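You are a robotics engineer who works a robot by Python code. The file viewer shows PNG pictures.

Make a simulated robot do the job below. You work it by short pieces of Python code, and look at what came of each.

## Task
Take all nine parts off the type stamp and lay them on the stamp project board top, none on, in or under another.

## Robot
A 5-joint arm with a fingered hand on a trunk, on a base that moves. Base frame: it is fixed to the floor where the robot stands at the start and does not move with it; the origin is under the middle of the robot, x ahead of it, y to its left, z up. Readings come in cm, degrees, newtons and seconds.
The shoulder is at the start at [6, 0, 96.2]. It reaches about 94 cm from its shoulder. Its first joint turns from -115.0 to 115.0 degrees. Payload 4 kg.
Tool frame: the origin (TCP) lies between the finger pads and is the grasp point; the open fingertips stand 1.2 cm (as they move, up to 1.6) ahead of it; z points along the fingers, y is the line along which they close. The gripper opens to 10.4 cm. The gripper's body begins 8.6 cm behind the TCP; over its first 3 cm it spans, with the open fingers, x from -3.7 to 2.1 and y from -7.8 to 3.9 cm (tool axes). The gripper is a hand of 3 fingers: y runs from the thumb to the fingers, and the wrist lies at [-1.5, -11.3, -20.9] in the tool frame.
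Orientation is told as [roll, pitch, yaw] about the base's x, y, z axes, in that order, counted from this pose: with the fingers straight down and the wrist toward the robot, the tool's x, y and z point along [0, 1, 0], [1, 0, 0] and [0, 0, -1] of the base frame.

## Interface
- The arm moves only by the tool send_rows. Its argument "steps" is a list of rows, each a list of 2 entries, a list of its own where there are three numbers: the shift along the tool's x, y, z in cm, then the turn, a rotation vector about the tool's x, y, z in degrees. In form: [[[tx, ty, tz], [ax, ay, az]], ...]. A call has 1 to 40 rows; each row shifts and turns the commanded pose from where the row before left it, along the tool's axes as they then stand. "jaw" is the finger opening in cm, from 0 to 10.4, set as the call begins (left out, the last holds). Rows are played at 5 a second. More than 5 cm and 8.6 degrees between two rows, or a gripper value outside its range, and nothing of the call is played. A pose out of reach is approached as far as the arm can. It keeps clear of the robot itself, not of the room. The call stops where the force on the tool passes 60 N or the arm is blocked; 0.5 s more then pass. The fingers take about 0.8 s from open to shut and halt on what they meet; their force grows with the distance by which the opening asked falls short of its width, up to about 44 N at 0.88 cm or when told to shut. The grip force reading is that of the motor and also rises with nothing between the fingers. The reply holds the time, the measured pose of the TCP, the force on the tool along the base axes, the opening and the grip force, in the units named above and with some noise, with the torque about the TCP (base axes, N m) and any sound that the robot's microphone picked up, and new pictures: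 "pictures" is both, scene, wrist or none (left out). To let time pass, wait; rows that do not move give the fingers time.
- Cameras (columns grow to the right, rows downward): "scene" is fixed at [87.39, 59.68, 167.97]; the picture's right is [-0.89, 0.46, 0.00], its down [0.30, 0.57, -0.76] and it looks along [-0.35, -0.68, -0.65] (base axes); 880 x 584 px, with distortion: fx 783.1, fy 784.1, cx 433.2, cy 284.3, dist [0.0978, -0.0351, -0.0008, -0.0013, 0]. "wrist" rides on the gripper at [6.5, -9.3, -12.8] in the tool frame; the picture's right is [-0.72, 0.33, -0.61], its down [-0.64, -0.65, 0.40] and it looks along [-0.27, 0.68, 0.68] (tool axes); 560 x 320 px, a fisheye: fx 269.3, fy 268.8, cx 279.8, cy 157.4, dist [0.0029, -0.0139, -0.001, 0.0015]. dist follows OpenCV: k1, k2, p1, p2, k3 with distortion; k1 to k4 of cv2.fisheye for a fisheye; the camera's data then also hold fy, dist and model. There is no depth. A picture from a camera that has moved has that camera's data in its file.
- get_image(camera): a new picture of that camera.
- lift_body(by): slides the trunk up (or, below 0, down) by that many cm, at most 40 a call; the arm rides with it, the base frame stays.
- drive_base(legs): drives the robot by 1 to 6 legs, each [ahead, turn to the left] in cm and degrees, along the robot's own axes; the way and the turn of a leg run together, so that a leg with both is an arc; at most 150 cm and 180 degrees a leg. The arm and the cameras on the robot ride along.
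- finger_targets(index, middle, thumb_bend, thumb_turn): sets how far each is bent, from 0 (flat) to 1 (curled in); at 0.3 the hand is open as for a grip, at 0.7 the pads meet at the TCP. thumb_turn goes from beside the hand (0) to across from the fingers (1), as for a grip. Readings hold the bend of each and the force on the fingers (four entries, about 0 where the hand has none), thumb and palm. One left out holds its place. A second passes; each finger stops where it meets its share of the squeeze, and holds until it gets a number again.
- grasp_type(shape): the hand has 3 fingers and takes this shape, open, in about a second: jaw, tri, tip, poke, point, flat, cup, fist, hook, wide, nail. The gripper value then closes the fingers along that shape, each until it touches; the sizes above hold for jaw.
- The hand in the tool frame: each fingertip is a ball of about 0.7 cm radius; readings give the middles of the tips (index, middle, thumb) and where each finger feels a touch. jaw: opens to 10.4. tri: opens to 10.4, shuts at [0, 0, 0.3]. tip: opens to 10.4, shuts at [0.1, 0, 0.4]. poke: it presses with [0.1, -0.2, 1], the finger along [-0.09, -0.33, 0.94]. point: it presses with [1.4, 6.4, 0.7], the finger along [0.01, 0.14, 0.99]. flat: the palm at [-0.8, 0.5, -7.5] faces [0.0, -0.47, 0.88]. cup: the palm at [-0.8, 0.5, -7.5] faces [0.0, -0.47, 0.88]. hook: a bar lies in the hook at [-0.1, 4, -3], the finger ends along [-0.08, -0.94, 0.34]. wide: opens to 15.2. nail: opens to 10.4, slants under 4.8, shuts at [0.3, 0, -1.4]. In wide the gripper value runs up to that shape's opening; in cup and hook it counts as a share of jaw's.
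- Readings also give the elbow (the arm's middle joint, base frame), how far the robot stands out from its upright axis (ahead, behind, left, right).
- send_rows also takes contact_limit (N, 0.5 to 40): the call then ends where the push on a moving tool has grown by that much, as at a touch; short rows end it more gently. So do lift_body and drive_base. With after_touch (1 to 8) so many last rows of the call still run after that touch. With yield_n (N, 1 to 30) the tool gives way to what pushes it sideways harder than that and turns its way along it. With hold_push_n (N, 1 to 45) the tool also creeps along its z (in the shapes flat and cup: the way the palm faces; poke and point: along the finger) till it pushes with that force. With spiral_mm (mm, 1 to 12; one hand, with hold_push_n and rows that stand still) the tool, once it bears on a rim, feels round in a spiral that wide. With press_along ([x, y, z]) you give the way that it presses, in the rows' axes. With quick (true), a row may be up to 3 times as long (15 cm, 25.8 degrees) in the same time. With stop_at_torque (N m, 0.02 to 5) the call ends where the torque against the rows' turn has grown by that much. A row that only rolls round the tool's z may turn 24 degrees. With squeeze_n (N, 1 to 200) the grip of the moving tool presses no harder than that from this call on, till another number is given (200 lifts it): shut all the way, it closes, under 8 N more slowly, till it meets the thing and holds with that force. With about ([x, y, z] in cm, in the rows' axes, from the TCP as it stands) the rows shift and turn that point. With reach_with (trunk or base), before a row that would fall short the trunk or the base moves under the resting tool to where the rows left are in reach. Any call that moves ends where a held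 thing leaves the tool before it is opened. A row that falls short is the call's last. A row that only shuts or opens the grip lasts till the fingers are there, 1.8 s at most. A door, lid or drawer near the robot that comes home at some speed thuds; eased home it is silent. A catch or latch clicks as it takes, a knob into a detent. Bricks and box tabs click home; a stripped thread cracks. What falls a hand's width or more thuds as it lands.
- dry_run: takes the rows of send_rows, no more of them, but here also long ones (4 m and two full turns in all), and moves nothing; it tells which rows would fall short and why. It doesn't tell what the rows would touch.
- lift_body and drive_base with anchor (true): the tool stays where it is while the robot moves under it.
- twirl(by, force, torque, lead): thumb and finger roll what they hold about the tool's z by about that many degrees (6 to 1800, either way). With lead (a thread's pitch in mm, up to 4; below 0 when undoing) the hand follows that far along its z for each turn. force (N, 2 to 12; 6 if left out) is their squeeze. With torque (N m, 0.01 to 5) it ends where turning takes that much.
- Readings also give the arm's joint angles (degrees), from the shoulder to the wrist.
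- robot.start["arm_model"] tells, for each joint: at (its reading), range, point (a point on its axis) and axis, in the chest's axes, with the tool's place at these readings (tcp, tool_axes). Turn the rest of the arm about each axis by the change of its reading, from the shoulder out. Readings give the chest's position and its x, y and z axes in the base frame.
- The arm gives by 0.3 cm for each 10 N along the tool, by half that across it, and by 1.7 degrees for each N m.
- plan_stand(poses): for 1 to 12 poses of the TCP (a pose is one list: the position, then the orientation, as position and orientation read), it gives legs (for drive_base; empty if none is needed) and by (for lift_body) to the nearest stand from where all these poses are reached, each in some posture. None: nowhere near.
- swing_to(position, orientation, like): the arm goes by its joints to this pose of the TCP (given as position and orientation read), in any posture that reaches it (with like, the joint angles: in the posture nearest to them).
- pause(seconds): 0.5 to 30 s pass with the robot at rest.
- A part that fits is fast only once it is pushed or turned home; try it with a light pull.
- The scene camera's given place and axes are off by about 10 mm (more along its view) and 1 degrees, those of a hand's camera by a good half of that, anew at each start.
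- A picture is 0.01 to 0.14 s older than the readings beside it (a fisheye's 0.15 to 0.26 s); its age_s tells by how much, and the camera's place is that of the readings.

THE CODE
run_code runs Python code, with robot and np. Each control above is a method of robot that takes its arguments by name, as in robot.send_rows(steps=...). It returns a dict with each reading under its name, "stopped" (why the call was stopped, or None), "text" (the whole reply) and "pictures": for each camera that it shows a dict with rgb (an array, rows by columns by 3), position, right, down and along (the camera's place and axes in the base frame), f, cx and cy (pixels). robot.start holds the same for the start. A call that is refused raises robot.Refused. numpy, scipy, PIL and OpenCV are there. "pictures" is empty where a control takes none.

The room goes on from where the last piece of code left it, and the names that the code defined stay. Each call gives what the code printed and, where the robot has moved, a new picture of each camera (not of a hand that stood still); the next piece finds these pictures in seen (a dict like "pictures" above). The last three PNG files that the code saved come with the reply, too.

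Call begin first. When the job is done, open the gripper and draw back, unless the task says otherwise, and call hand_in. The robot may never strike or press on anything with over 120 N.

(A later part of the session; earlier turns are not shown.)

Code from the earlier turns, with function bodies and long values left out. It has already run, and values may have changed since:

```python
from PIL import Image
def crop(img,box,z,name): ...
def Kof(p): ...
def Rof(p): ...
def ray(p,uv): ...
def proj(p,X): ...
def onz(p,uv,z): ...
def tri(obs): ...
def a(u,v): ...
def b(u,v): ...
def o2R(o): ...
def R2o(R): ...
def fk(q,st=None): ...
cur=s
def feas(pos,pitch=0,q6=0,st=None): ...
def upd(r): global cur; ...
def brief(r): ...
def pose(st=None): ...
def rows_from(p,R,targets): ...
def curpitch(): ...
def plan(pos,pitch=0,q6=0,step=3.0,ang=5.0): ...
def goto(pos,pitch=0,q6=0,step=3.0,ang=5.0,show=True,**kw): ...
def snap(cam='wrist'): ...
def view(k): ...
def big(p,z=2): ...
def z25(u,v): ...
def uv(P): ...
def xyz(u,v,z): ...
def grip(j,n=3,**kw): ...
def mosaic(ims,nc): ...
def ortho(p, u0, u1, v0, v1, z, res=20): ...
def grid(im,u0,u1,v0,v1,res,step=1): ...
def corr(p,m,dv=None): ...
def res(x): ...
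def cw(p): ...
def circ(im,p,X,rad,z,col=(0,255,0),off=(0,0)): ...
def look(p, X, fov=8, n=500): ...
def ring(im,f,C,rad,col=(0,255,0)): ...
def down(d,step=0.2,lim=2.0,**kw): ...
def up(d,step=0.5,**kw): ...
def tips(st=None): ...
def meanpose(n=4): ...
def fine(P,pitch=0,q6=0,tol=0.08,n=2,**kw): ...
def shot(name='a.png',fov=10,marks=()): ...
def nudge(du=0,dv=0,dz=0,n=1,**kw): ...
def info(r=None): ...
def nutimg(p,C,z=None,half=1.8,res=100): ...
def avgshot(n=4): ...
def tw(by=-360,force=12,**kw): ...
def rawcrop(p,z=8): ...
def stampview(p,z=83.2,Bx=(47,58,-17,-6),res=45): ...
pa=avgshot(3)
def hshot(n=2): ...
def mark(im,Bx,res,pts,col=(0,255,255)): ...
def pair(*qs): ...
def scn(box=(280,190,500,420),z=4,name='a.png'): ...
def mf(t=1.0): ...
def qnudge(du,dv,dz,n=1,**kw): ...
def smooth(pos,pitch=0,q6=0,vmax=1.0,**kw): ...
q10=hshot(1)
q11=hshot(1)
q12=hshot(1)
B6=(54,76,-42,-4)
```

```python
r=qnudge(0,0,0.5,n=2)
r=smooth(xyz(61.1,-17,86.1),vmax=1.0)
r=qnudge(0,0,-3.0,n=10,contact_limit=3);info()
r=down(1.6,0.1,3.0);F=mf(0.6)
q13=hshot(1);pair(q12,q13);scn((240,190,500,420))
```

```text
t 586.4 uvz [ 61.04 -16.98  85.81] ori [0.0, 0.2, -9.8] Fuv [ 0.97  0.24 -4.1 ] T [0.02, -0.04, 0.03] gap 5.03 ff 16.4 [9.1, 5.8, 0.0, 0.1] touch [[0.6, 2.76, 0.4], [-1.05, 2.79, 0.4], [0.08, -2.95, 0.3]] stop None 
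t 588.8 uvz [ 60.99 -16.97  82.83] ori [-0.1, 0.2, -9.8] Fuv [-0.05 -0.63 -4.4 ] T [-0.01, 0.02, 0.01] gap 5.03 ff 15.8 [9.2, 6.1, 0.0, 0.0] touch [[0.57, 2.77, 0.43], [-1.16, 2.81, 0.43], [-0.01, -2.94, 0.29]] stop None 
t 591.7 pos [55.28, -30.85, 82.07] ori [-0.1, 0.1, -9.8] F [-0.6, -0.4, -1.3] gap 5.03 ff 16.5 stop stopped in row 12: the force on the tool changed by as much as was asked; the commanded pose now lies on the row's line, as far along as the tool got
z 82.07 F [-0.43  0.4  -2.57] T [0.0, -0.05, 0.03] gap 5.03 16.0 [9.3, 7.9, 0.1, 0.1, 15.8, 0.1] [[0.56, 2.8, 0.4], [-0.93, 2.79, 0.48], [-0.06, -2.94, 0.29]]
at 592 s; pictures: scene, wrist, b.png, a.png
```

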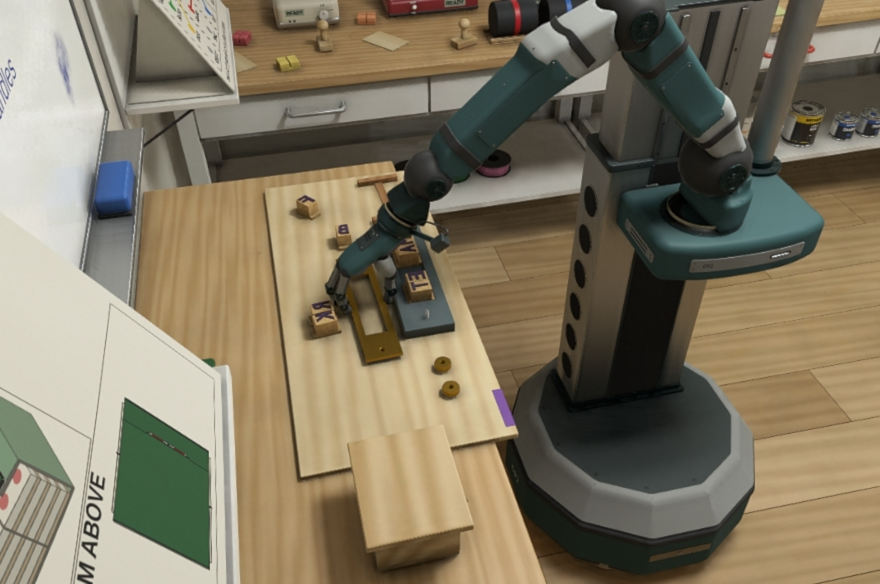

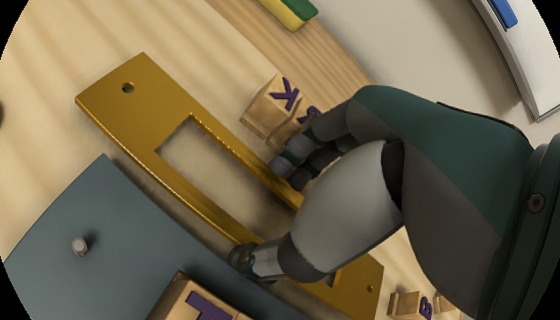

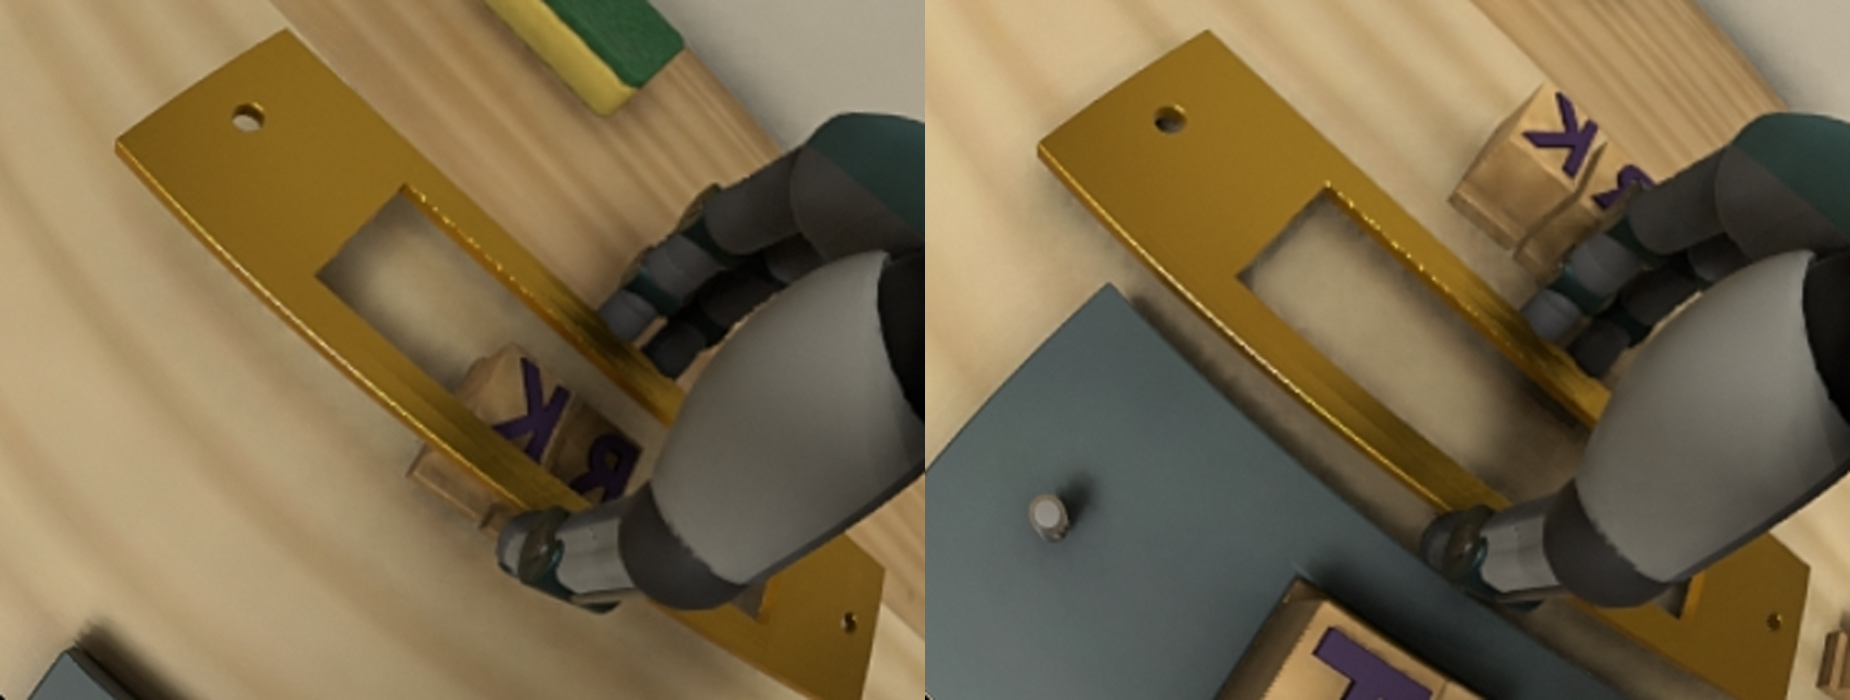

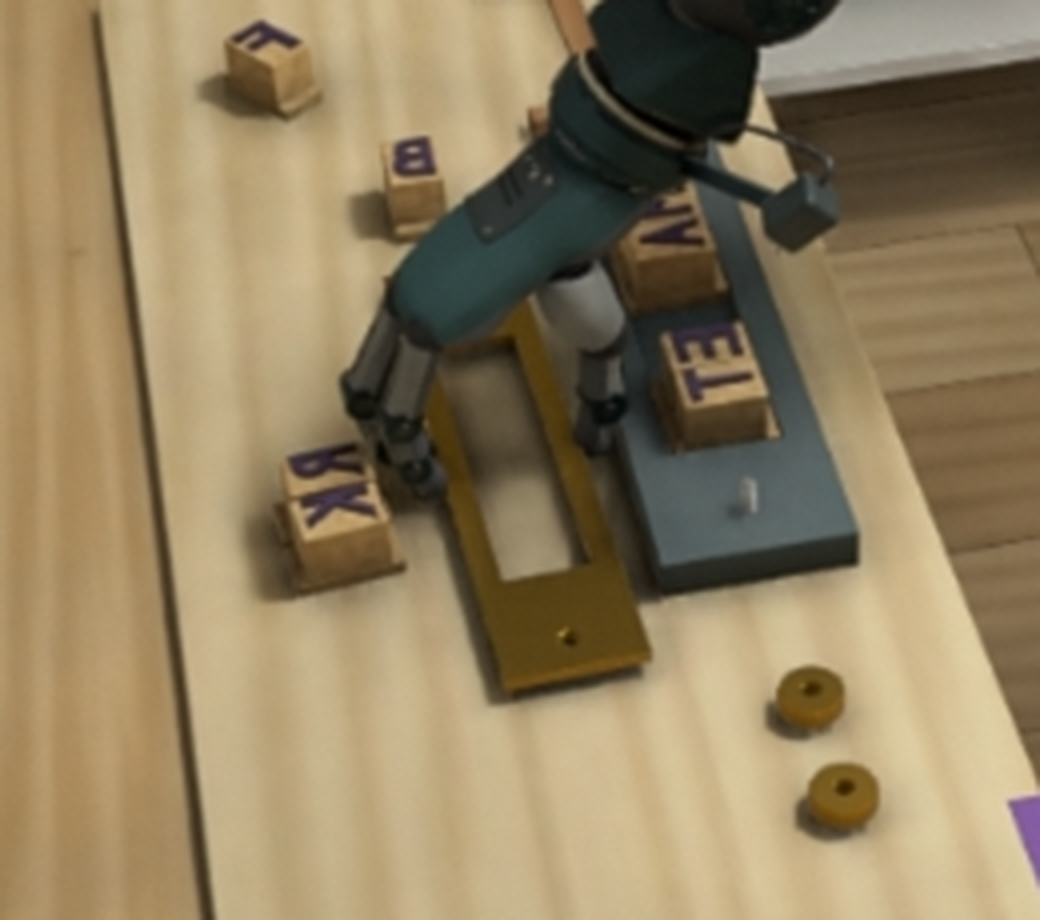

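```python
qnudge(0,0,0.04)
for sq in (6,3,2,1):
    r=grip(0,5,squeeze_n=sq);print(r['stopped'],[l for l in r['text'].split('\n') if 'sound' in l or 'heard' in l]);F=mf(0.8)
    if F[2]>-1.0: break
r=grip(6.0,4);F=mf(0.6)
up(1.5,0.3,contact_limit=3);up(4.5,1.0)
scn((240,190,500,420))
```

```text
None []
z 82.12 F [ 0.1  -0.07 -3.51] T [-0.02, -0.01, -0.01] gap 5.28 6.1 [3.3, 2.9, 0.0, 0.1, 6.6, 0.0] [[0.58, 2.83, 0.44], [-1.02, 2.61, 0.34], [0.06, -3.02, 0.29]]
None []
z 82.49 F [ 1.46 -0.04  2.56] T [0.02, -0.11, -0.04] gap 4.16 3.4 [3.1, 2.7, 0.0, 0.0, 2.1, 0.1] [[0.74, 2.75, 1.13], [-1.26, 2.63, 1.05], [-0.47, -2.98, 1.12]]
z 82.52 F [ 0.11 -0.27  0.16] T [-0.02, -0.01, 0.0] gap 5.91 0.1 [0.1, 0.0, 0.0, 0.1, 0.2, 0.1] None
t 602.0 pos [55.19, -30.82, 83.54] ori [0.0, 0.3, -9.9] F [0.5, 0.5, -0.3] gap 5.94 ff 0.2 stop None
t 603.3 pos [55.23, -30.75, 88.1] ori [0.0, 0.3, -9.9] F [-0.9, 1.1, 0.4] gap 5.94 ff 0.0 stop None
at 603 s; pictures: scene, wrist, a.png
```

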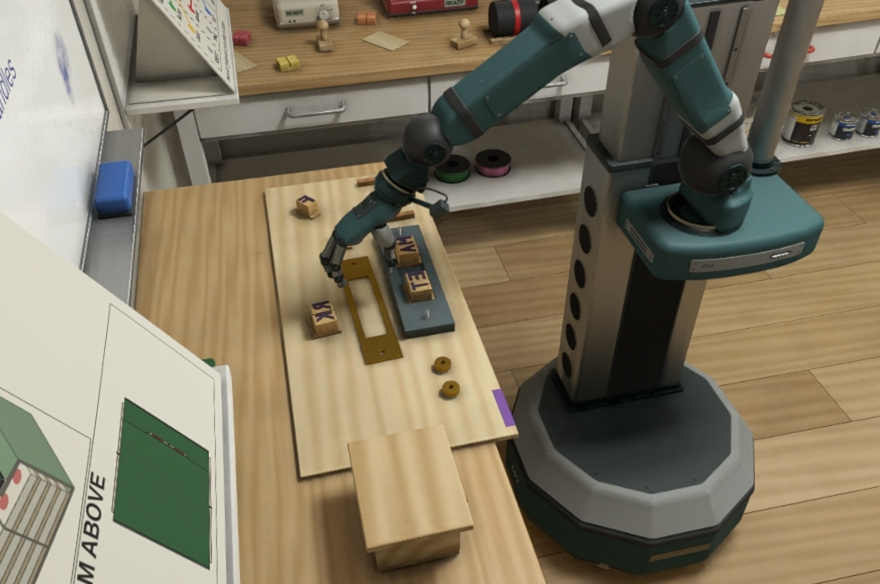

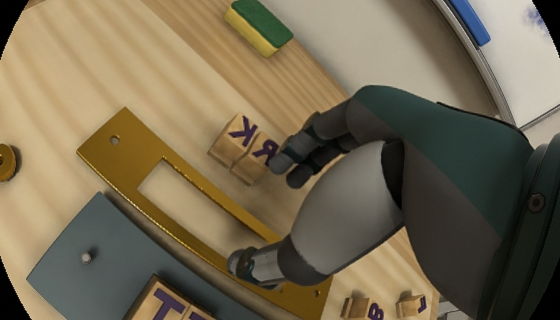

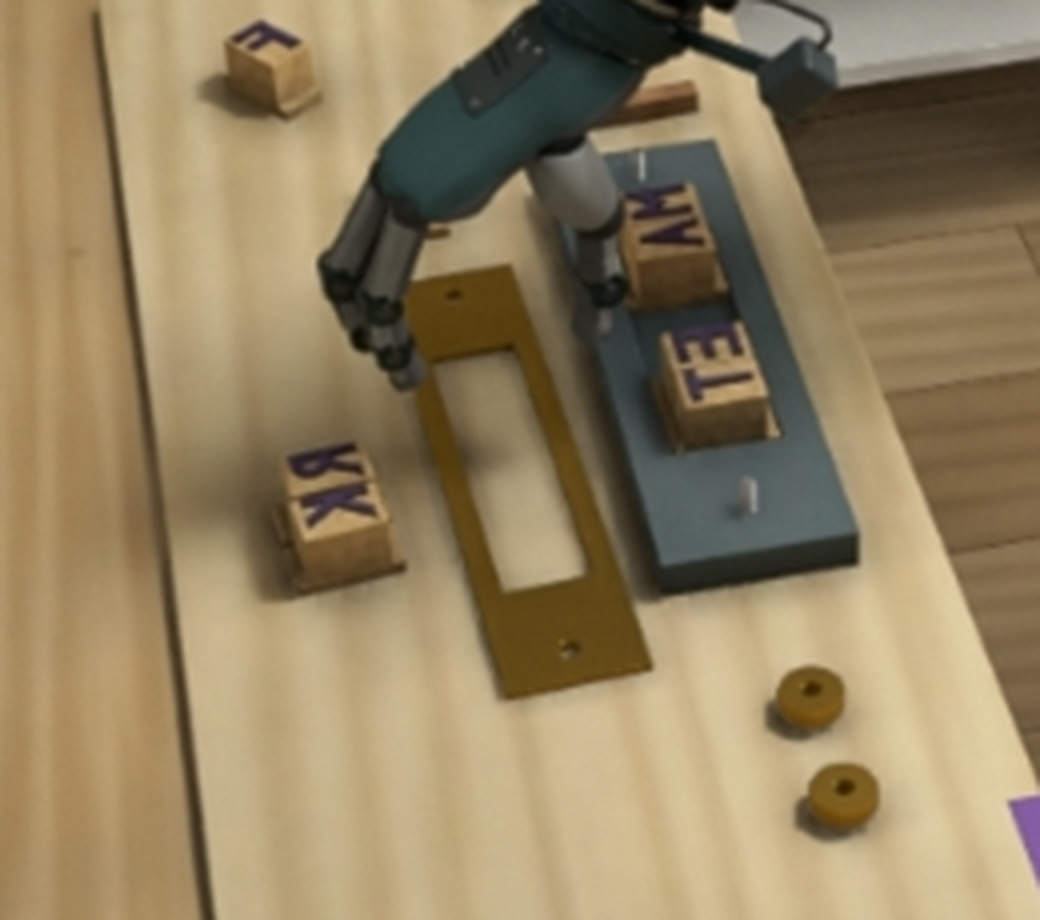

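```python
goto(xyz(52.25,-27,89.5),step=2.5)
r=upd(robot.grasp_type(shape='tip'));r=grip(4.8,4,squeeze_n=7)
upd(robot.pause(seconds=.5));q=hshot()
B7=(47,58,-32,-11)
im=grid(ortho(q,*B7,85.08,65),*B7,65,1);mark(im,B7,65,[(52.25,v) for v in(-15.55,-17.95,-25.15,-27.55)]);Image.fromarray(im).save('c.png')
```

```text
t 605.0 pos [44.49, -38.52, 89.42] ori [-0.1, -0.4, -20.1] F [0.4, -0.2, -0.2] gap 5.94 ff 0.1 stop None
at 608 s; pictures: scene, wrist, c.png
```

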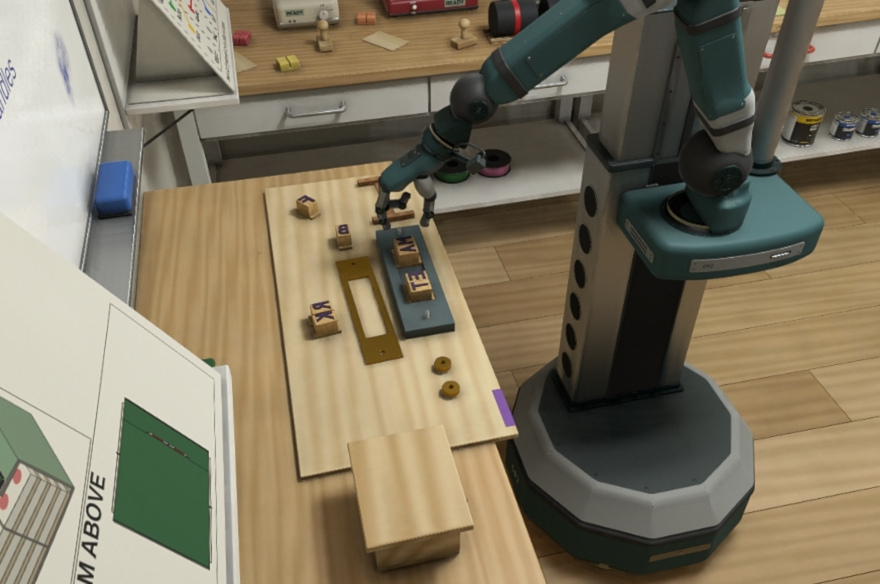

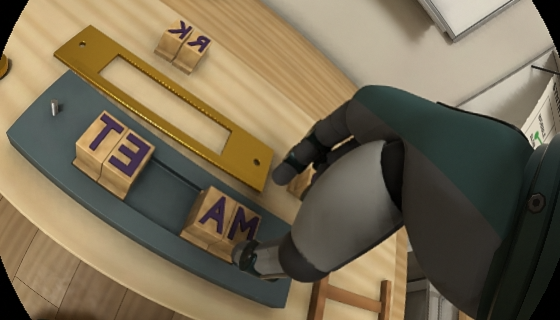

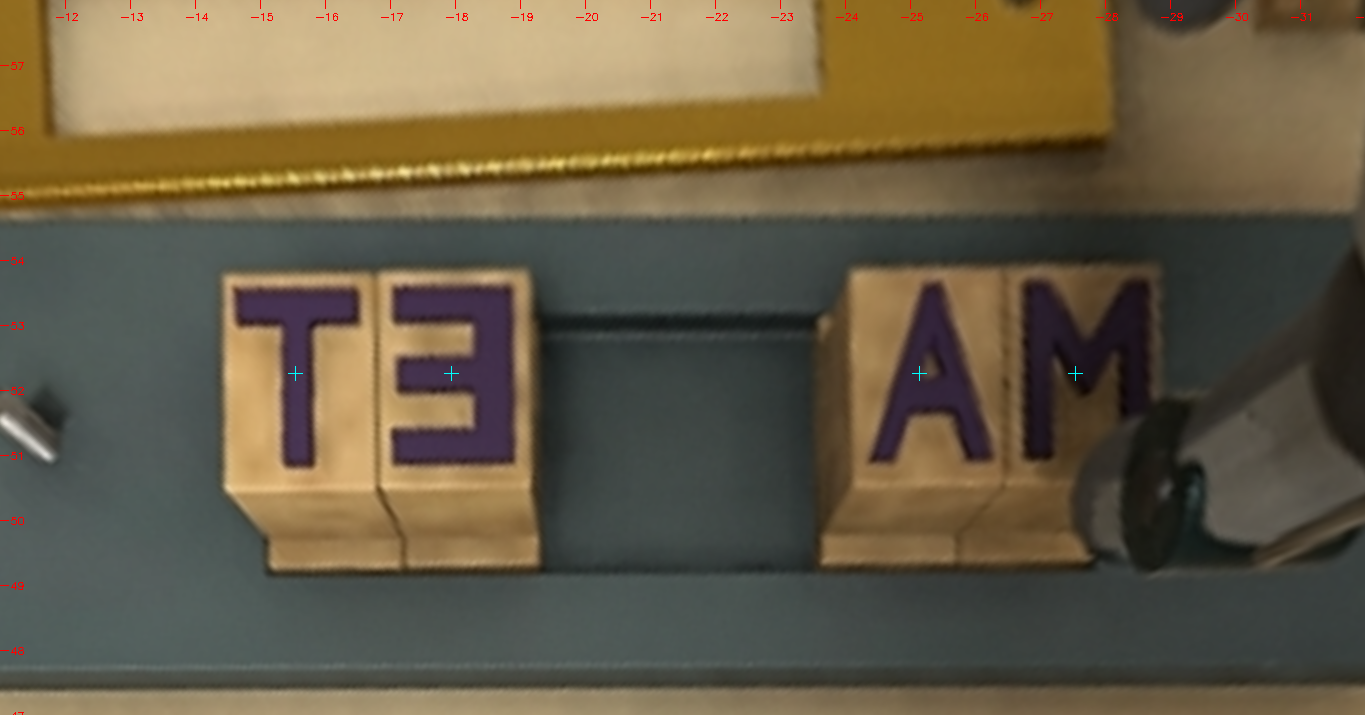

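```python
def pick(u,v,z=84.55,zc=89.3):
    goto(xyz(u,v,zc),step=2.5,show=False,jaw=4.8)
    goto(xyz(u,v,z+2.3),step=1.0,show=False);fine(xyz(u,v,z+2.3),tol=0.15,n=1)
    r=qnudge(0,0,-2.3,n=8,contact_limit=3);info()
    assert not r['stopped']
    r=grip(0,8,squeeze_n=7);F=mf(0.7)
    assert 2.6<cur['finger_gap']<3.5
    c=np.clip(F[:2]*0.03,-0.1,0.1)
    if np.abs(F[:2]).max()>1.2: qnudge(c[0],c[1],0)
    r=qnudge(0,0,1.0,n=6,contact_limit=4);F=mf(0.6)
    assert not r['stopped'] and F[2]>-2
    r=qnudge(0,0,zc-z-1.0,n=8);info()
    assert not r['stopped'] and cur['finger_gap']>2.6
def place(u,v,zc=89.3):
    r=smooth(xyz(u,v,zc),vmax=2.0);assert not r['stopped']
    r=goto(xyz(u,v,84.3),step=1.0,show=False);assert not r['stopped']
    r=down(1.8,0.1,2.0);F=mf(0.6)
    assert r['stopped'] and 82.8<cur['position'][2]<83.9
    r=grip(0,3,squeeze_n=2);r=grip(4.6,4);info()
    qnudge(0,0,2.5,n=6);qnudge(0,0,3.3,n=3)
pick(52.22,-25.25)
shot(fov=14)
```

```text
at [ 52.17 -25.27  86.9 ] [0.1, -0.1, -18.7] [-1.1, -0.2, -0.3] None
t 612.2 uvz [ 52.14 -25.34  84.66] ori [0.3, 0.0, -18.6] Fuv [-0.61 -0.04  0.  ] T [0.02, 0.0, -0.01] gap 4.79 ff 0.0 [0.0, 0.0, 0.0, 0.0] touch None stop None 
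z 84.52 F [ 1.81 -0.11  0.44] T [-0.01, -0.04, -0.01] gap 3.01 7.1 [7.1, 0.1, 0.0, 0.0, 5.5, 0.0] [[-0.06, 1.66, 0.46], None, [-0.09, -1.71, 0.18]]
z 85.48 F [-0.18 -0.18  0.36] T [0.0, 0.02, -0.01] gap 2.96 7.3 [6.2, 0.1, 0.1, 0.1, 6.4, 0.0] [[-0.08, 1.7, 0.39], None, [0.08, -1.82, 0.31]]
t 620.3 uvz [ 52.27 -25.18  89.47] ori [0.3, 0.0, -18.6] Fuv [ 0.49  0.12 -0.3 ] T [0.0, 0.01, -0.01] gap 2.81 ff 6.9 [6.4, 0.0, 0.1, 0.1] touch [[-0.13, 1.6, 0.37], None, [-0.01, -1.74, 0.3]] stop None
at 620 s; pictures: scene, wrist, a.png
```

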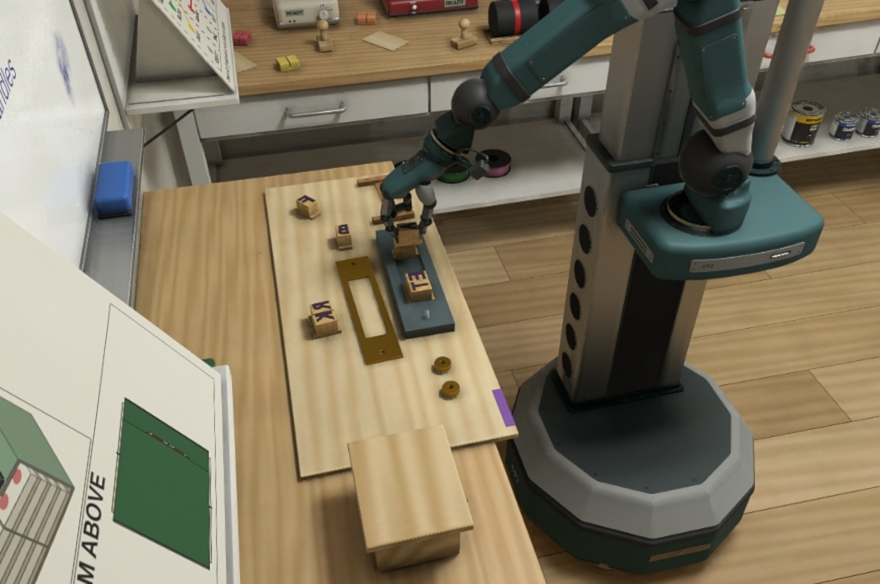

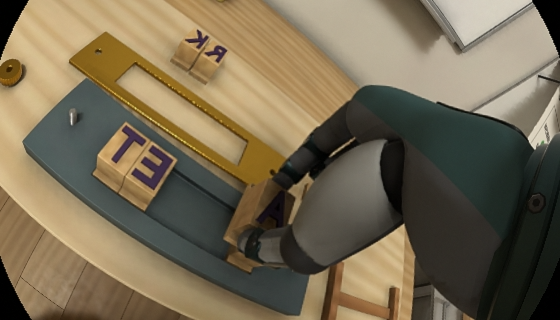

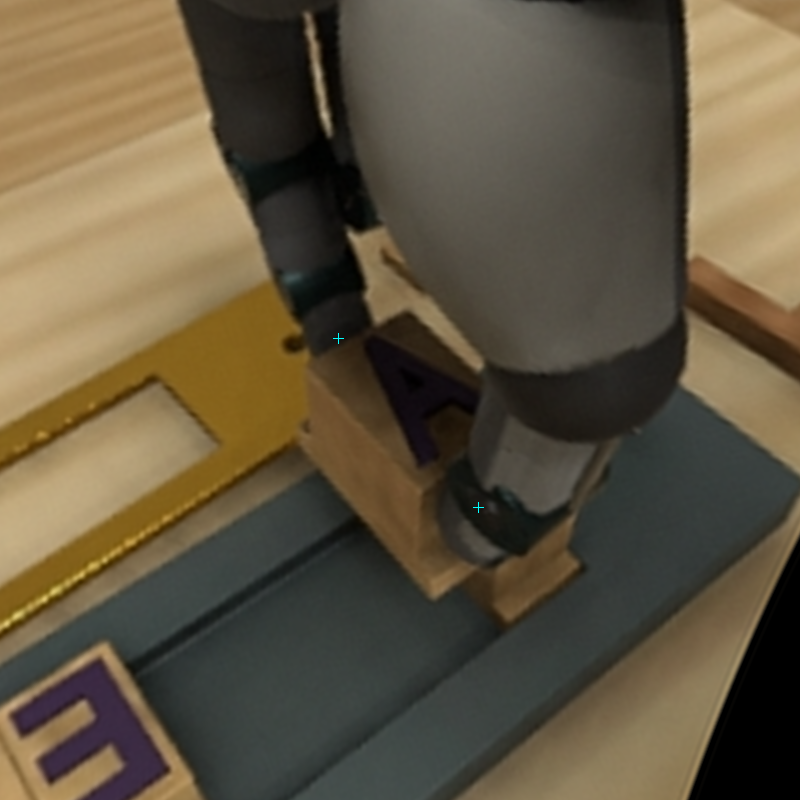

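```python
place(69,-21.5)
scn((240,190,500,420))
```

```text
t 623.3 uvz [ 69.   -21.55  89.19] ori [0.0, 0.0, -14.2] Fuv [-0.17  0.27  0.3 ] T [0.01, 0.06, -0.01] gap 2.88 ff 7.2 [6.6, 0.1, 0.0, 0.1] touch [[-0.09, 1.69, 0.41], None, [-0.03, -1.88, 0.29]] stop None 
t 627.6 pos [61.94, -37.16, 83.38] ori [-0.1, 0.0, -14.0] F [1.0, 0.5, 1.2] gap 2.87 ff 7.0 stop stopped in row 12: the force on the tool changed by as much as was asked; the commanded pose now lies on the row's line, as far along as the tool got
z 83.39 F [0.16 0.14 0.62] T [-0.01, 0.0, 0.01] gap 2.87 7.0 [6.8, 0.1, 0.0, 0.0, 6.7, 0.0] [[-0.11, 1.64, 0.37], None, [0.01, -1.81, 0.25]]
t 631.0 uvz [ 68.94 -21.55  83.38] ori [-0.1, -0.1, -14.0] Fuv [-0.03 -0.73  0.7 ] T [0.04, -0.02, 0.02] gap 4.35 ff 0.1 [0.0, 0.0, 0.0, 0.0] touch None stop None
at 633 s; pictures: scene, wrist, a.png
```

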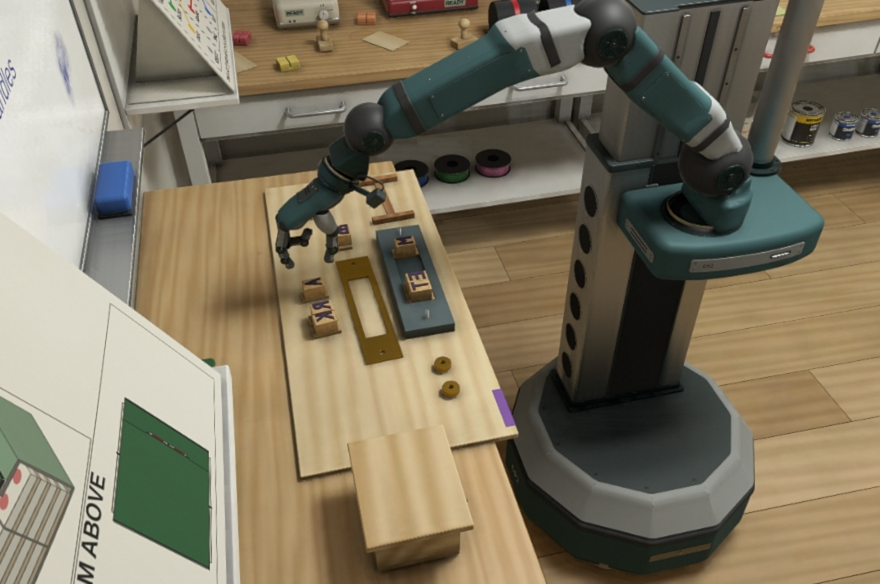

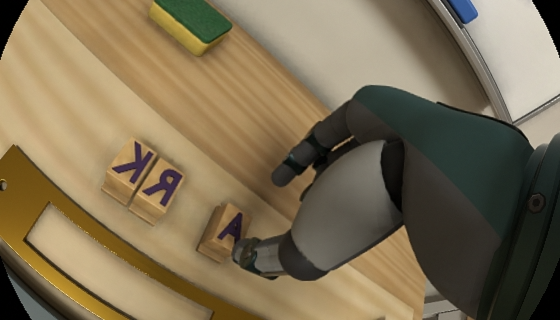

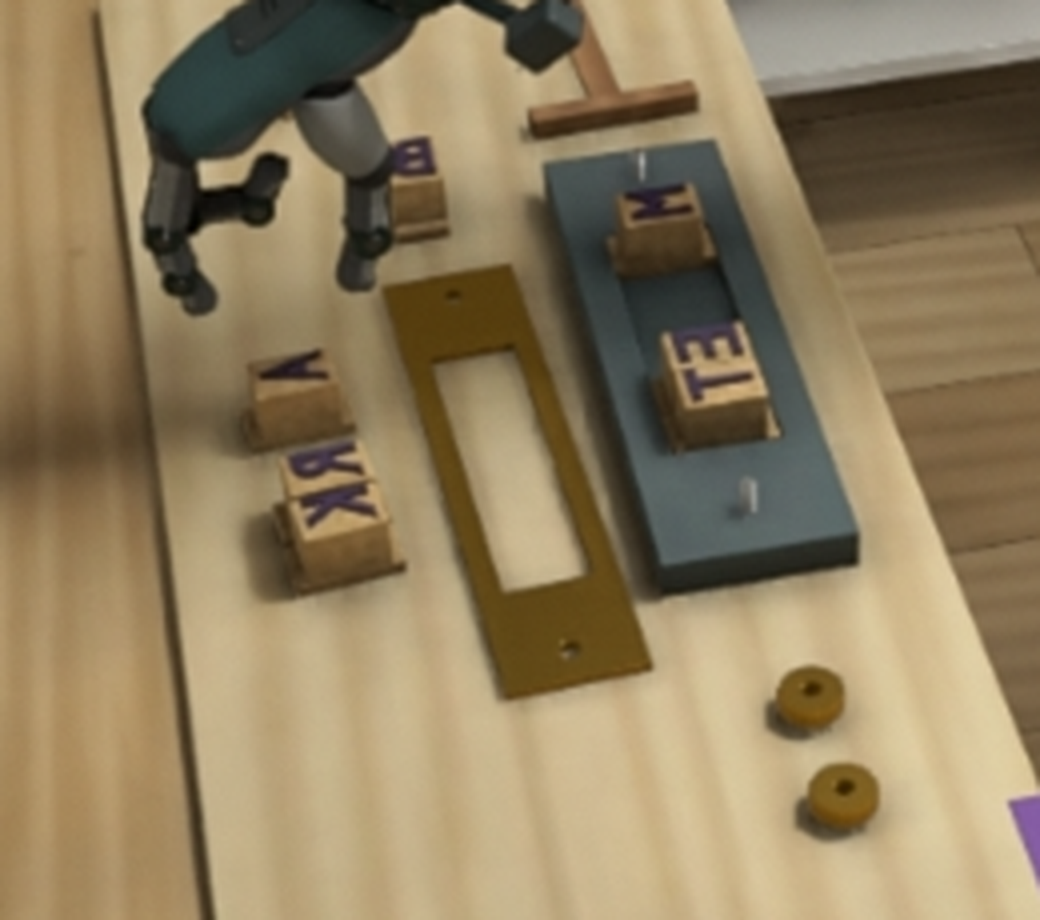

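```python
pick(52.25,-27.6)
place(69.3,-27.3)
scn((240,190,500,420))
```

```text
at [ 52.22 -27.62  86.84] [0.1, 0.3, -21.2] [-0.3, -0.2, -0.2] None
t 638.5 uvz [ 52.2  -27.66  84.39] ori [0.1, 0.3, -21.2] Fuv [ 0.49  0.12 -1.1 ] T [-0.02, 0.01, -0.01] gap 4.55 ff 0.0 [0.0, 0.1, 0.1, 0.0] touch None stop None 
z 84.33 F [ 2.19 -0.12  0.21] T [-0.01, -0.05, 0.02] gap 2.74 6.8 [8.7, 0.1, 0.0, 0.0, 6.6, 0.0] [[-0.07, 1.7, 0.36], None, [0.01, -1.81, 0.3]]
z 85.4 F [-0.08  0.2  -0.32] T [0.0, -0.01, 0.0] gap 2.74 6.3 [7.3, 0.0, 0.0, 0.1, 7.5, 0.0] [[-0.1, 1.65, 0.42], None, [0.1, -1.83, 0.27]]
t 646.2 uvz [ 52.17 -27.77  89.24] ori [0.1, 0.3, -21.2] Fuv [ 0.1   0.02 -0.9 ] T [-0.01, -0.03, 0.0] gap 2.62 ff 7.1 [7.4, 0.1, 0.0, 0.0] touch [[0.02, 1.61, 0.5], None, [0.11, -1.75, 0.35]] stop None 
t 649.0 uvz [ 69.42 -27.16  89.15] ori [0.1, 0.0, -18.9] Fuv [-0.14  0.58  0.  ] T [0.02, -0.01, -0.01] gap 2.62 ff 7.2 [7.3, 0.1, 0.0, 0.0] touch [[-0.01, 1.6, 0.51], None, [0.13, -1.76, 0.37]] stop None 
t 654.1 pos [61.0, -43.0, 83.07] ori [0.0, -0.1, -19.0] F [-0.8, 0.1, 0.4] gap 2.62 ff 7.1 stop stopped in row 16: the force on the tool changed by as much as was asked; the commanded pose now lies on the row's line, as far along as the tool got
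z 83.07 F [0.   0.63 1.06] T [0.0, 0.03, 0.01] gap 2.62 6.7 [7.4, 0.1, 0.0, 0.0, 7.5, 0.0] [[0.05, 1.62, 0.45], None, [0.11, -1.74, 0.3]]
t 657.5 uvz [ 69.41 -27.46  83.04] ori [0.0, -0.1, -19.0] Fuv [-0.05  0.19  0.2 ] T [0.04, 0.01, 0.01] gap 4.34 ff 0.2 [0.0, 0.0, 0.1, 0.1] touch None stop None
at 660 s; pictures: scene, wrist, a.png
```

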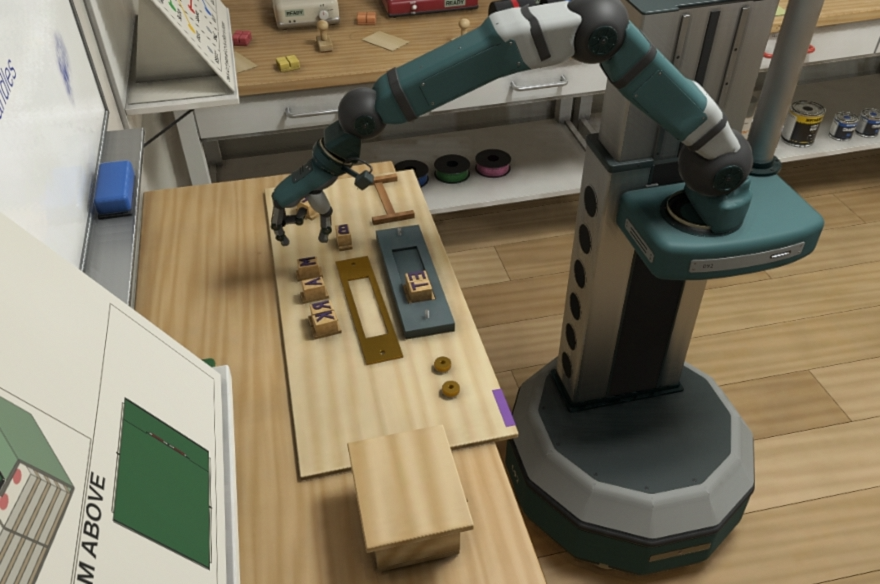

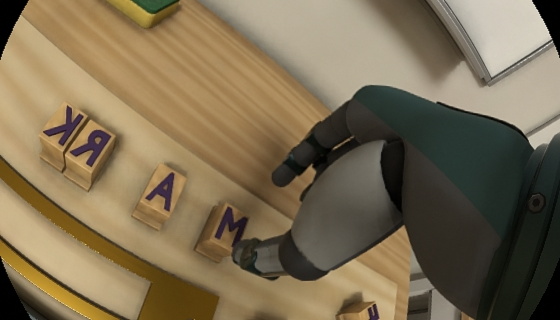

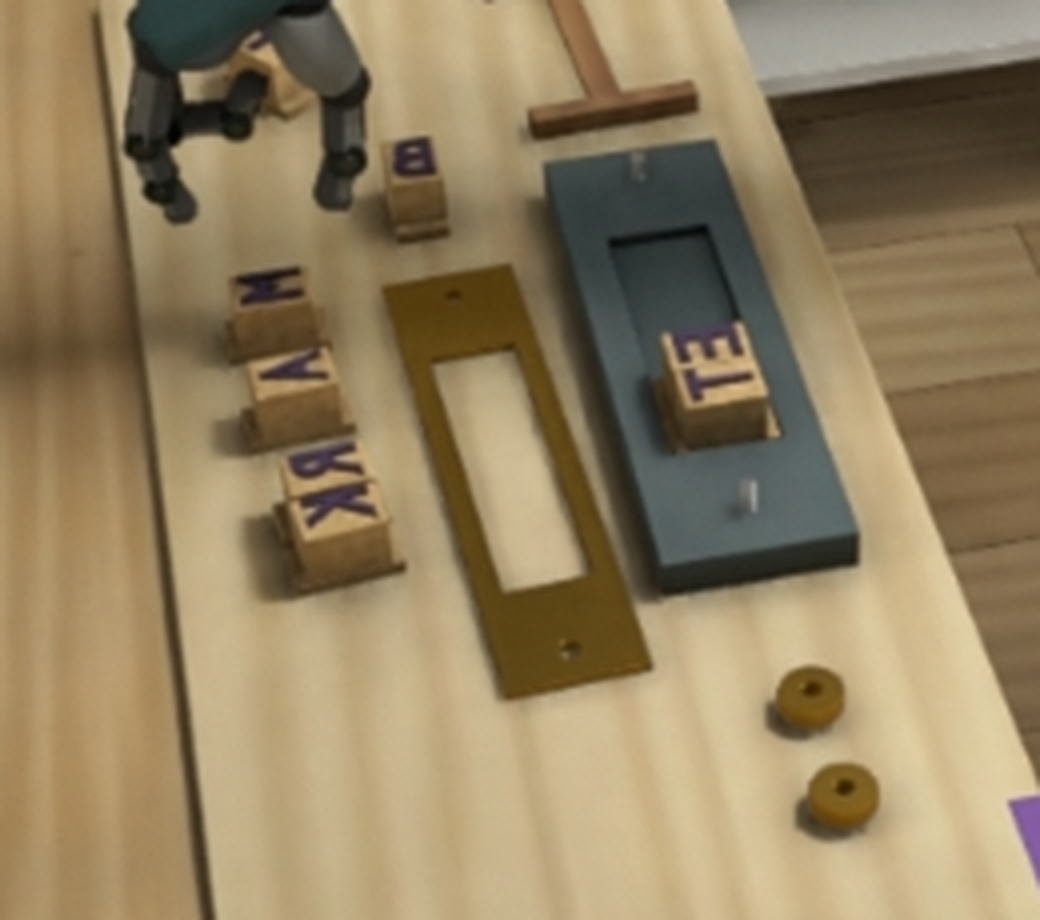

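```python
qK=hshot()
pick(52.25,-17.98)
place(68.3,-3.5)
scn((240,190,500,450))
B8=(62,76,-20,-6)
Image.fromarray(grid(ortho(qK,*B8,83.85,60),*B8,60,1)).save('c.png')
```

```text
at [ 52.25 -18.07  86.69] [-0.1, 0.0, -10.5] [0.2, 0.7, -0.3] None
t 665.9 uvz [ 52.11 -18.17  84.32] ori [-0.2, 0.0, -10.5] Fuv [-0.09  0.39 -0.3 ] T [-0.03, -0.02, -0.02] gap 4.49 ff 0.1 [0.0, 0.1, 0.1, 0.1] touch None stop None 
z 84.26 F [ 2.86 -0.44  0.39] T [0.0, -0.04, 0.01] gap 3.08 7.1 [8.2, 0.0, 0.0, 0.1, 5.2, 0.0] [[0.01, 1.69, 0.45], None, [0.03, -1.8, 0.32]]
z 85.47 F [ 0.03 -0.27 -0.22] T [0.03, 0.01, 0.02] gap 3.12 6.9 [6.2, 0.1, 0.1, 0.1, 6.3, 0.0] [[-0.03, 1.57, 0.46], None, [0.1, -1.92, 0.21]]
t 673.8 uvz [ 52.32 -18.1   89.12] ori [-0.1, -0.1, -10.5] Fuv [-0.05  0.19 -0.8 ] T [-0.03, -0.02, 0.02] gap 3.12 ff 6.4 [6.4, 0.0, 0.0, 0.1] touch [[0.01, 1.51, 0.39], None, [-0.06, -1.91, 0.15]] stop None 
t 677.4 uvz [68.32 -3.51 89.17] ori [0.0, 0.1, 0.7] Fuv [-0.17 -0.14  0.5 ] T [0.02, -0.03, -0.02] gap 3.12 ff 7.1 [6.3, 0.1, 0.1, 0.0] touch [[-0.01, 1.51, 0.41], None, [0.0, -1.89, 0.23]] stop None 
t 682.4 pos [65.44, -19.59, 83.0] ori [-0.1, 0.1, 0.7] F [0.2, -0.4, 0.2] gap 3.15 ff 7.1 stop stopped in row 16: the force on the tool changed by as much as was asked; the commanded pose now lies on the row's line, as far along as the tool got
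z 83.02 F [ 0.11  0.3  -0.28] T [0.02, -0.01, 0.0] gap 3.15 7.7 [6.3, 0.0, 0.0, 0.1, 6.3, 0.0] [[0.04, 1.48, 0.4], None, [-0.02, -1.95, 0.12]]
t 685.8 uvz [68.21 -3.65 83.03] ori [0.0, 0.1, 0.7] Fuv [0.51 0.43 0.4 ] T [-0.01, 0.02, -0.01] gap 4.46 ff 0.2 [0.1, 0.1, 0.0, 0.0] touch None stop None
at 688 s; pictures: scene, wrist, a.png, c.png
```

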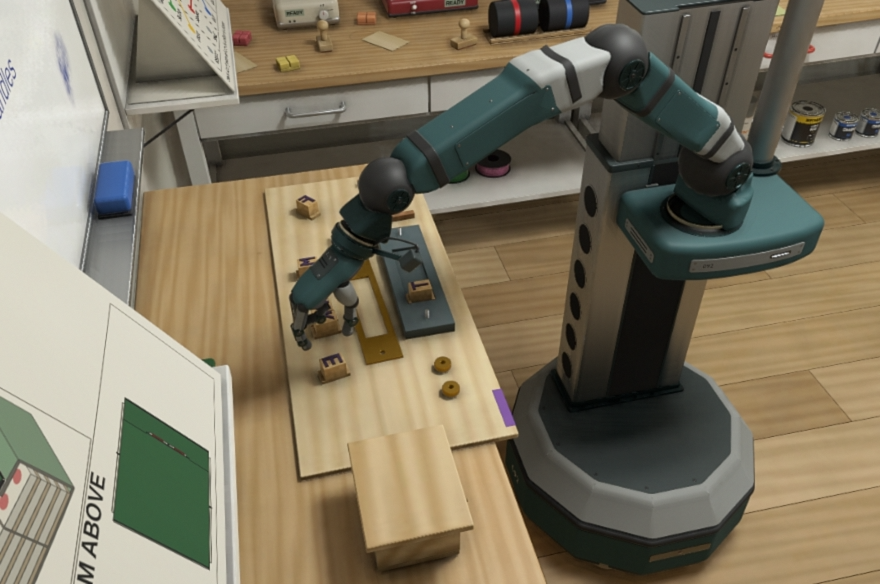

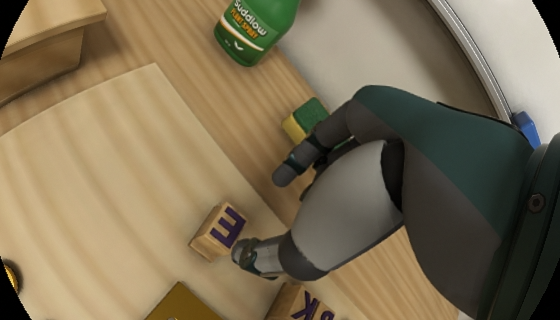

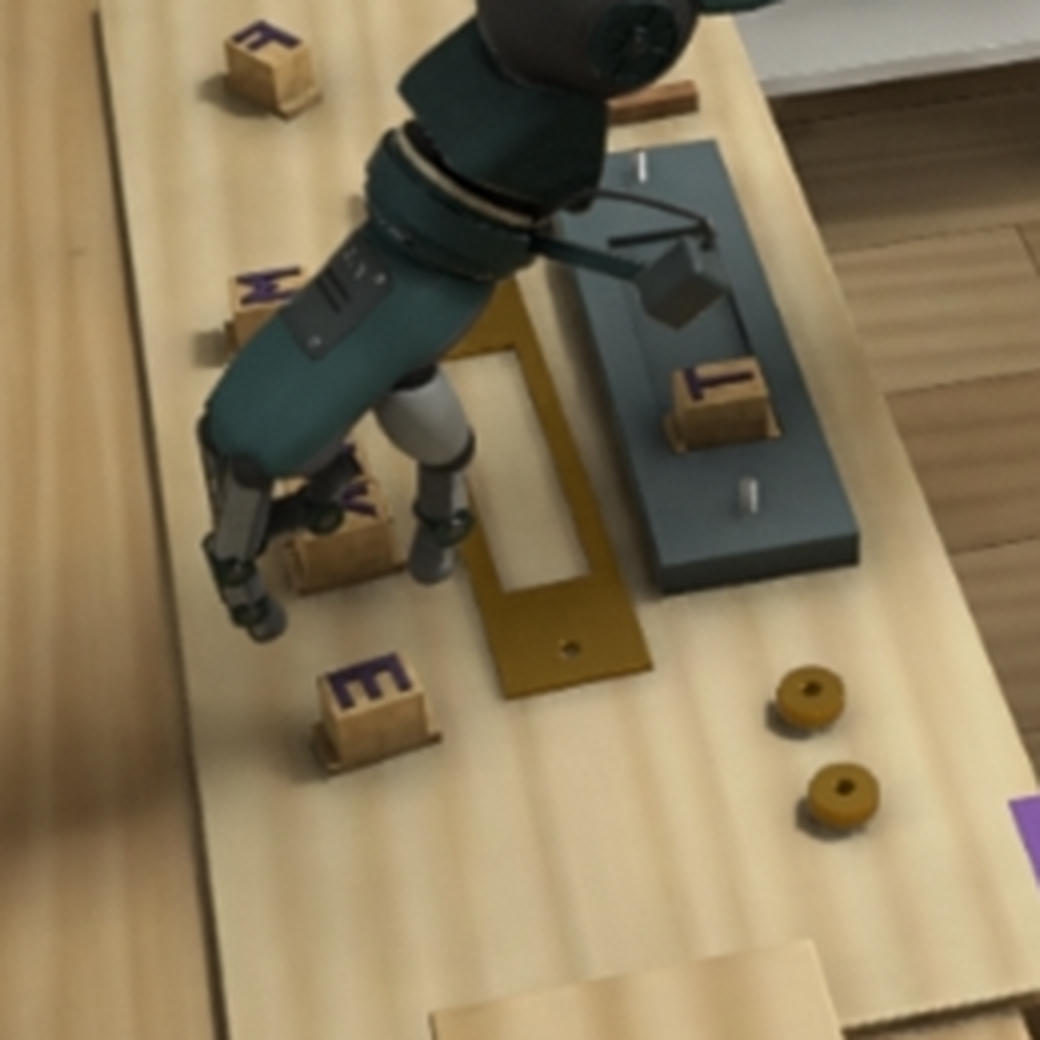

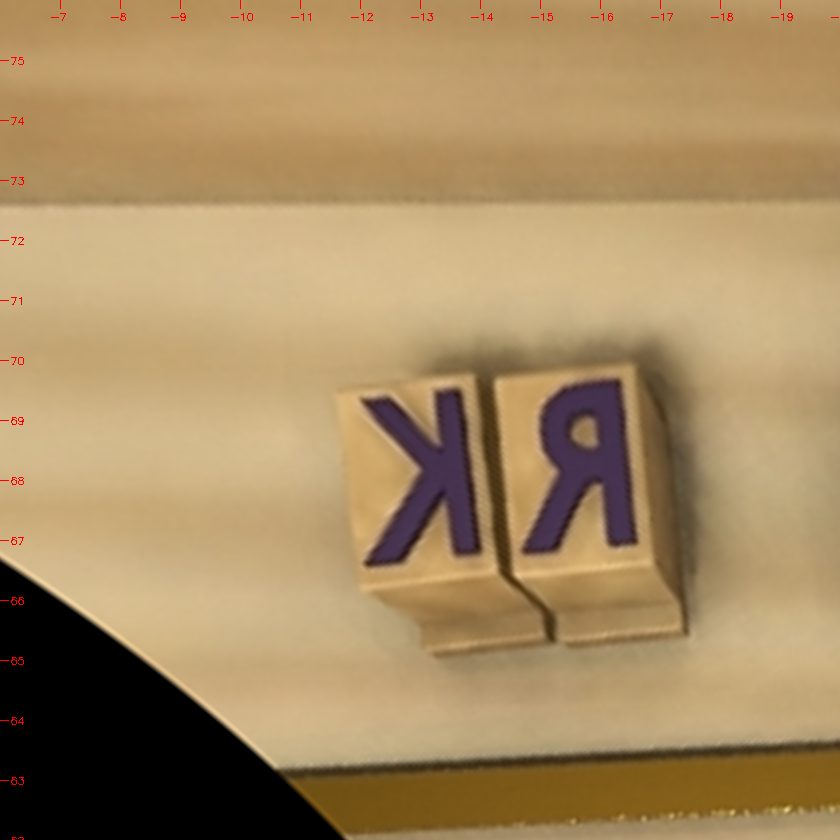

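```python
pick(52.25,-15.62)
place(67.8,2.5)
scn((240,190,500,450))
```

```text
at [ 52.25 -15.6   86.97] [0.0, 0.3, -7.8] [-1.3, 0.3, -0.7] None
t 694.4 uvz [ 52.21 -15.57  84.67] ori [-0.1, 0.1, -7.7] Fuv [-0.34  0.12  0.2 ] T [0.02, 0.01, 0.0] gap 4.65 ff 0.1 [0.1, 0.1, 0.0, 0.1] touch None stop None 
z 84.77 F [0.78 0.46 0.19] T [-0.01, -0.07, -0.01] gap 2.87 7.7 [6.9, 0.0, 0.1, 0.0, 5.8, 0.1] [[0.04, 1.7, 0.39], None, [0.08, -1.87, 0.29]]
z 85.78 F [-0.06  0.17 -0.03] T [0.0, 0.0, 0.01] gap 2.87 7.0 [6.6, 0.0, 0.1, 0.1, 6.6, 0.0] [[0.12, 1.59, 0.42], None, [0.05, -1.81, 0.28]]
t 701.8 uvz [ 52.33 -15.53  89.43] ori [-0.2, 0.1, -7.7] Fuv [-0.07 -0.12  0.6 ] T [-0.03, 0.0, 0.01] gap 2.88 ff 6.8 [6.5, 0.0, 0.1, 0.1] touch [[0.12, 1.66, 0.29], None, [0.0, -1.82, 0.34]] stop None 
t 705.7 uvz [67.77  2.39 89.24] ori [0.1, 0.2, 5.3] Fuv [ 0.12 -0.49 -0.6 ] T [-0.03, 0.01, 0.03] gap 2.88 ff 7.2 [6.5, 0.1, 0.0, 0.0] touch [[0.08, 1.57, 0.4], None, [-0.06, -1.83, 0.35]] stop None 
t 709.9 pos [66.67, -13.51, 83.39] ori [0.1, -0.1, 5.4] F [0.0, -0.5, -0.1] gap 2.89 ff 7.0 stop stopped in row 12: the force on the tool changed by as much as was asked; the commanded pose now lies on the row's line, as far along as the tool got
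z 83.39 F [0.19 0.43 0.7 ] T [-0.02, 0.03, -0.03] gap 2.89 7.2 [6.7, 0.0, 0.0, 0.0, 6.7, 0.0] [[0.14, 1.63, 0.45], None, [0.06, -1.86, 0.3]]
t 713.1 uvz [67.99  2.55 83.37] ori [0.1, -0.2, 5.4] Fuv [-0.09  1.21  0.2 ] T [0.0, -0.03, -0.01] gap 4.62 ff 0.1 [0.0, 0.0, 0.0, 0.1] touch None stop None
at 716 s; pictures: scene, wrist, a.png
```

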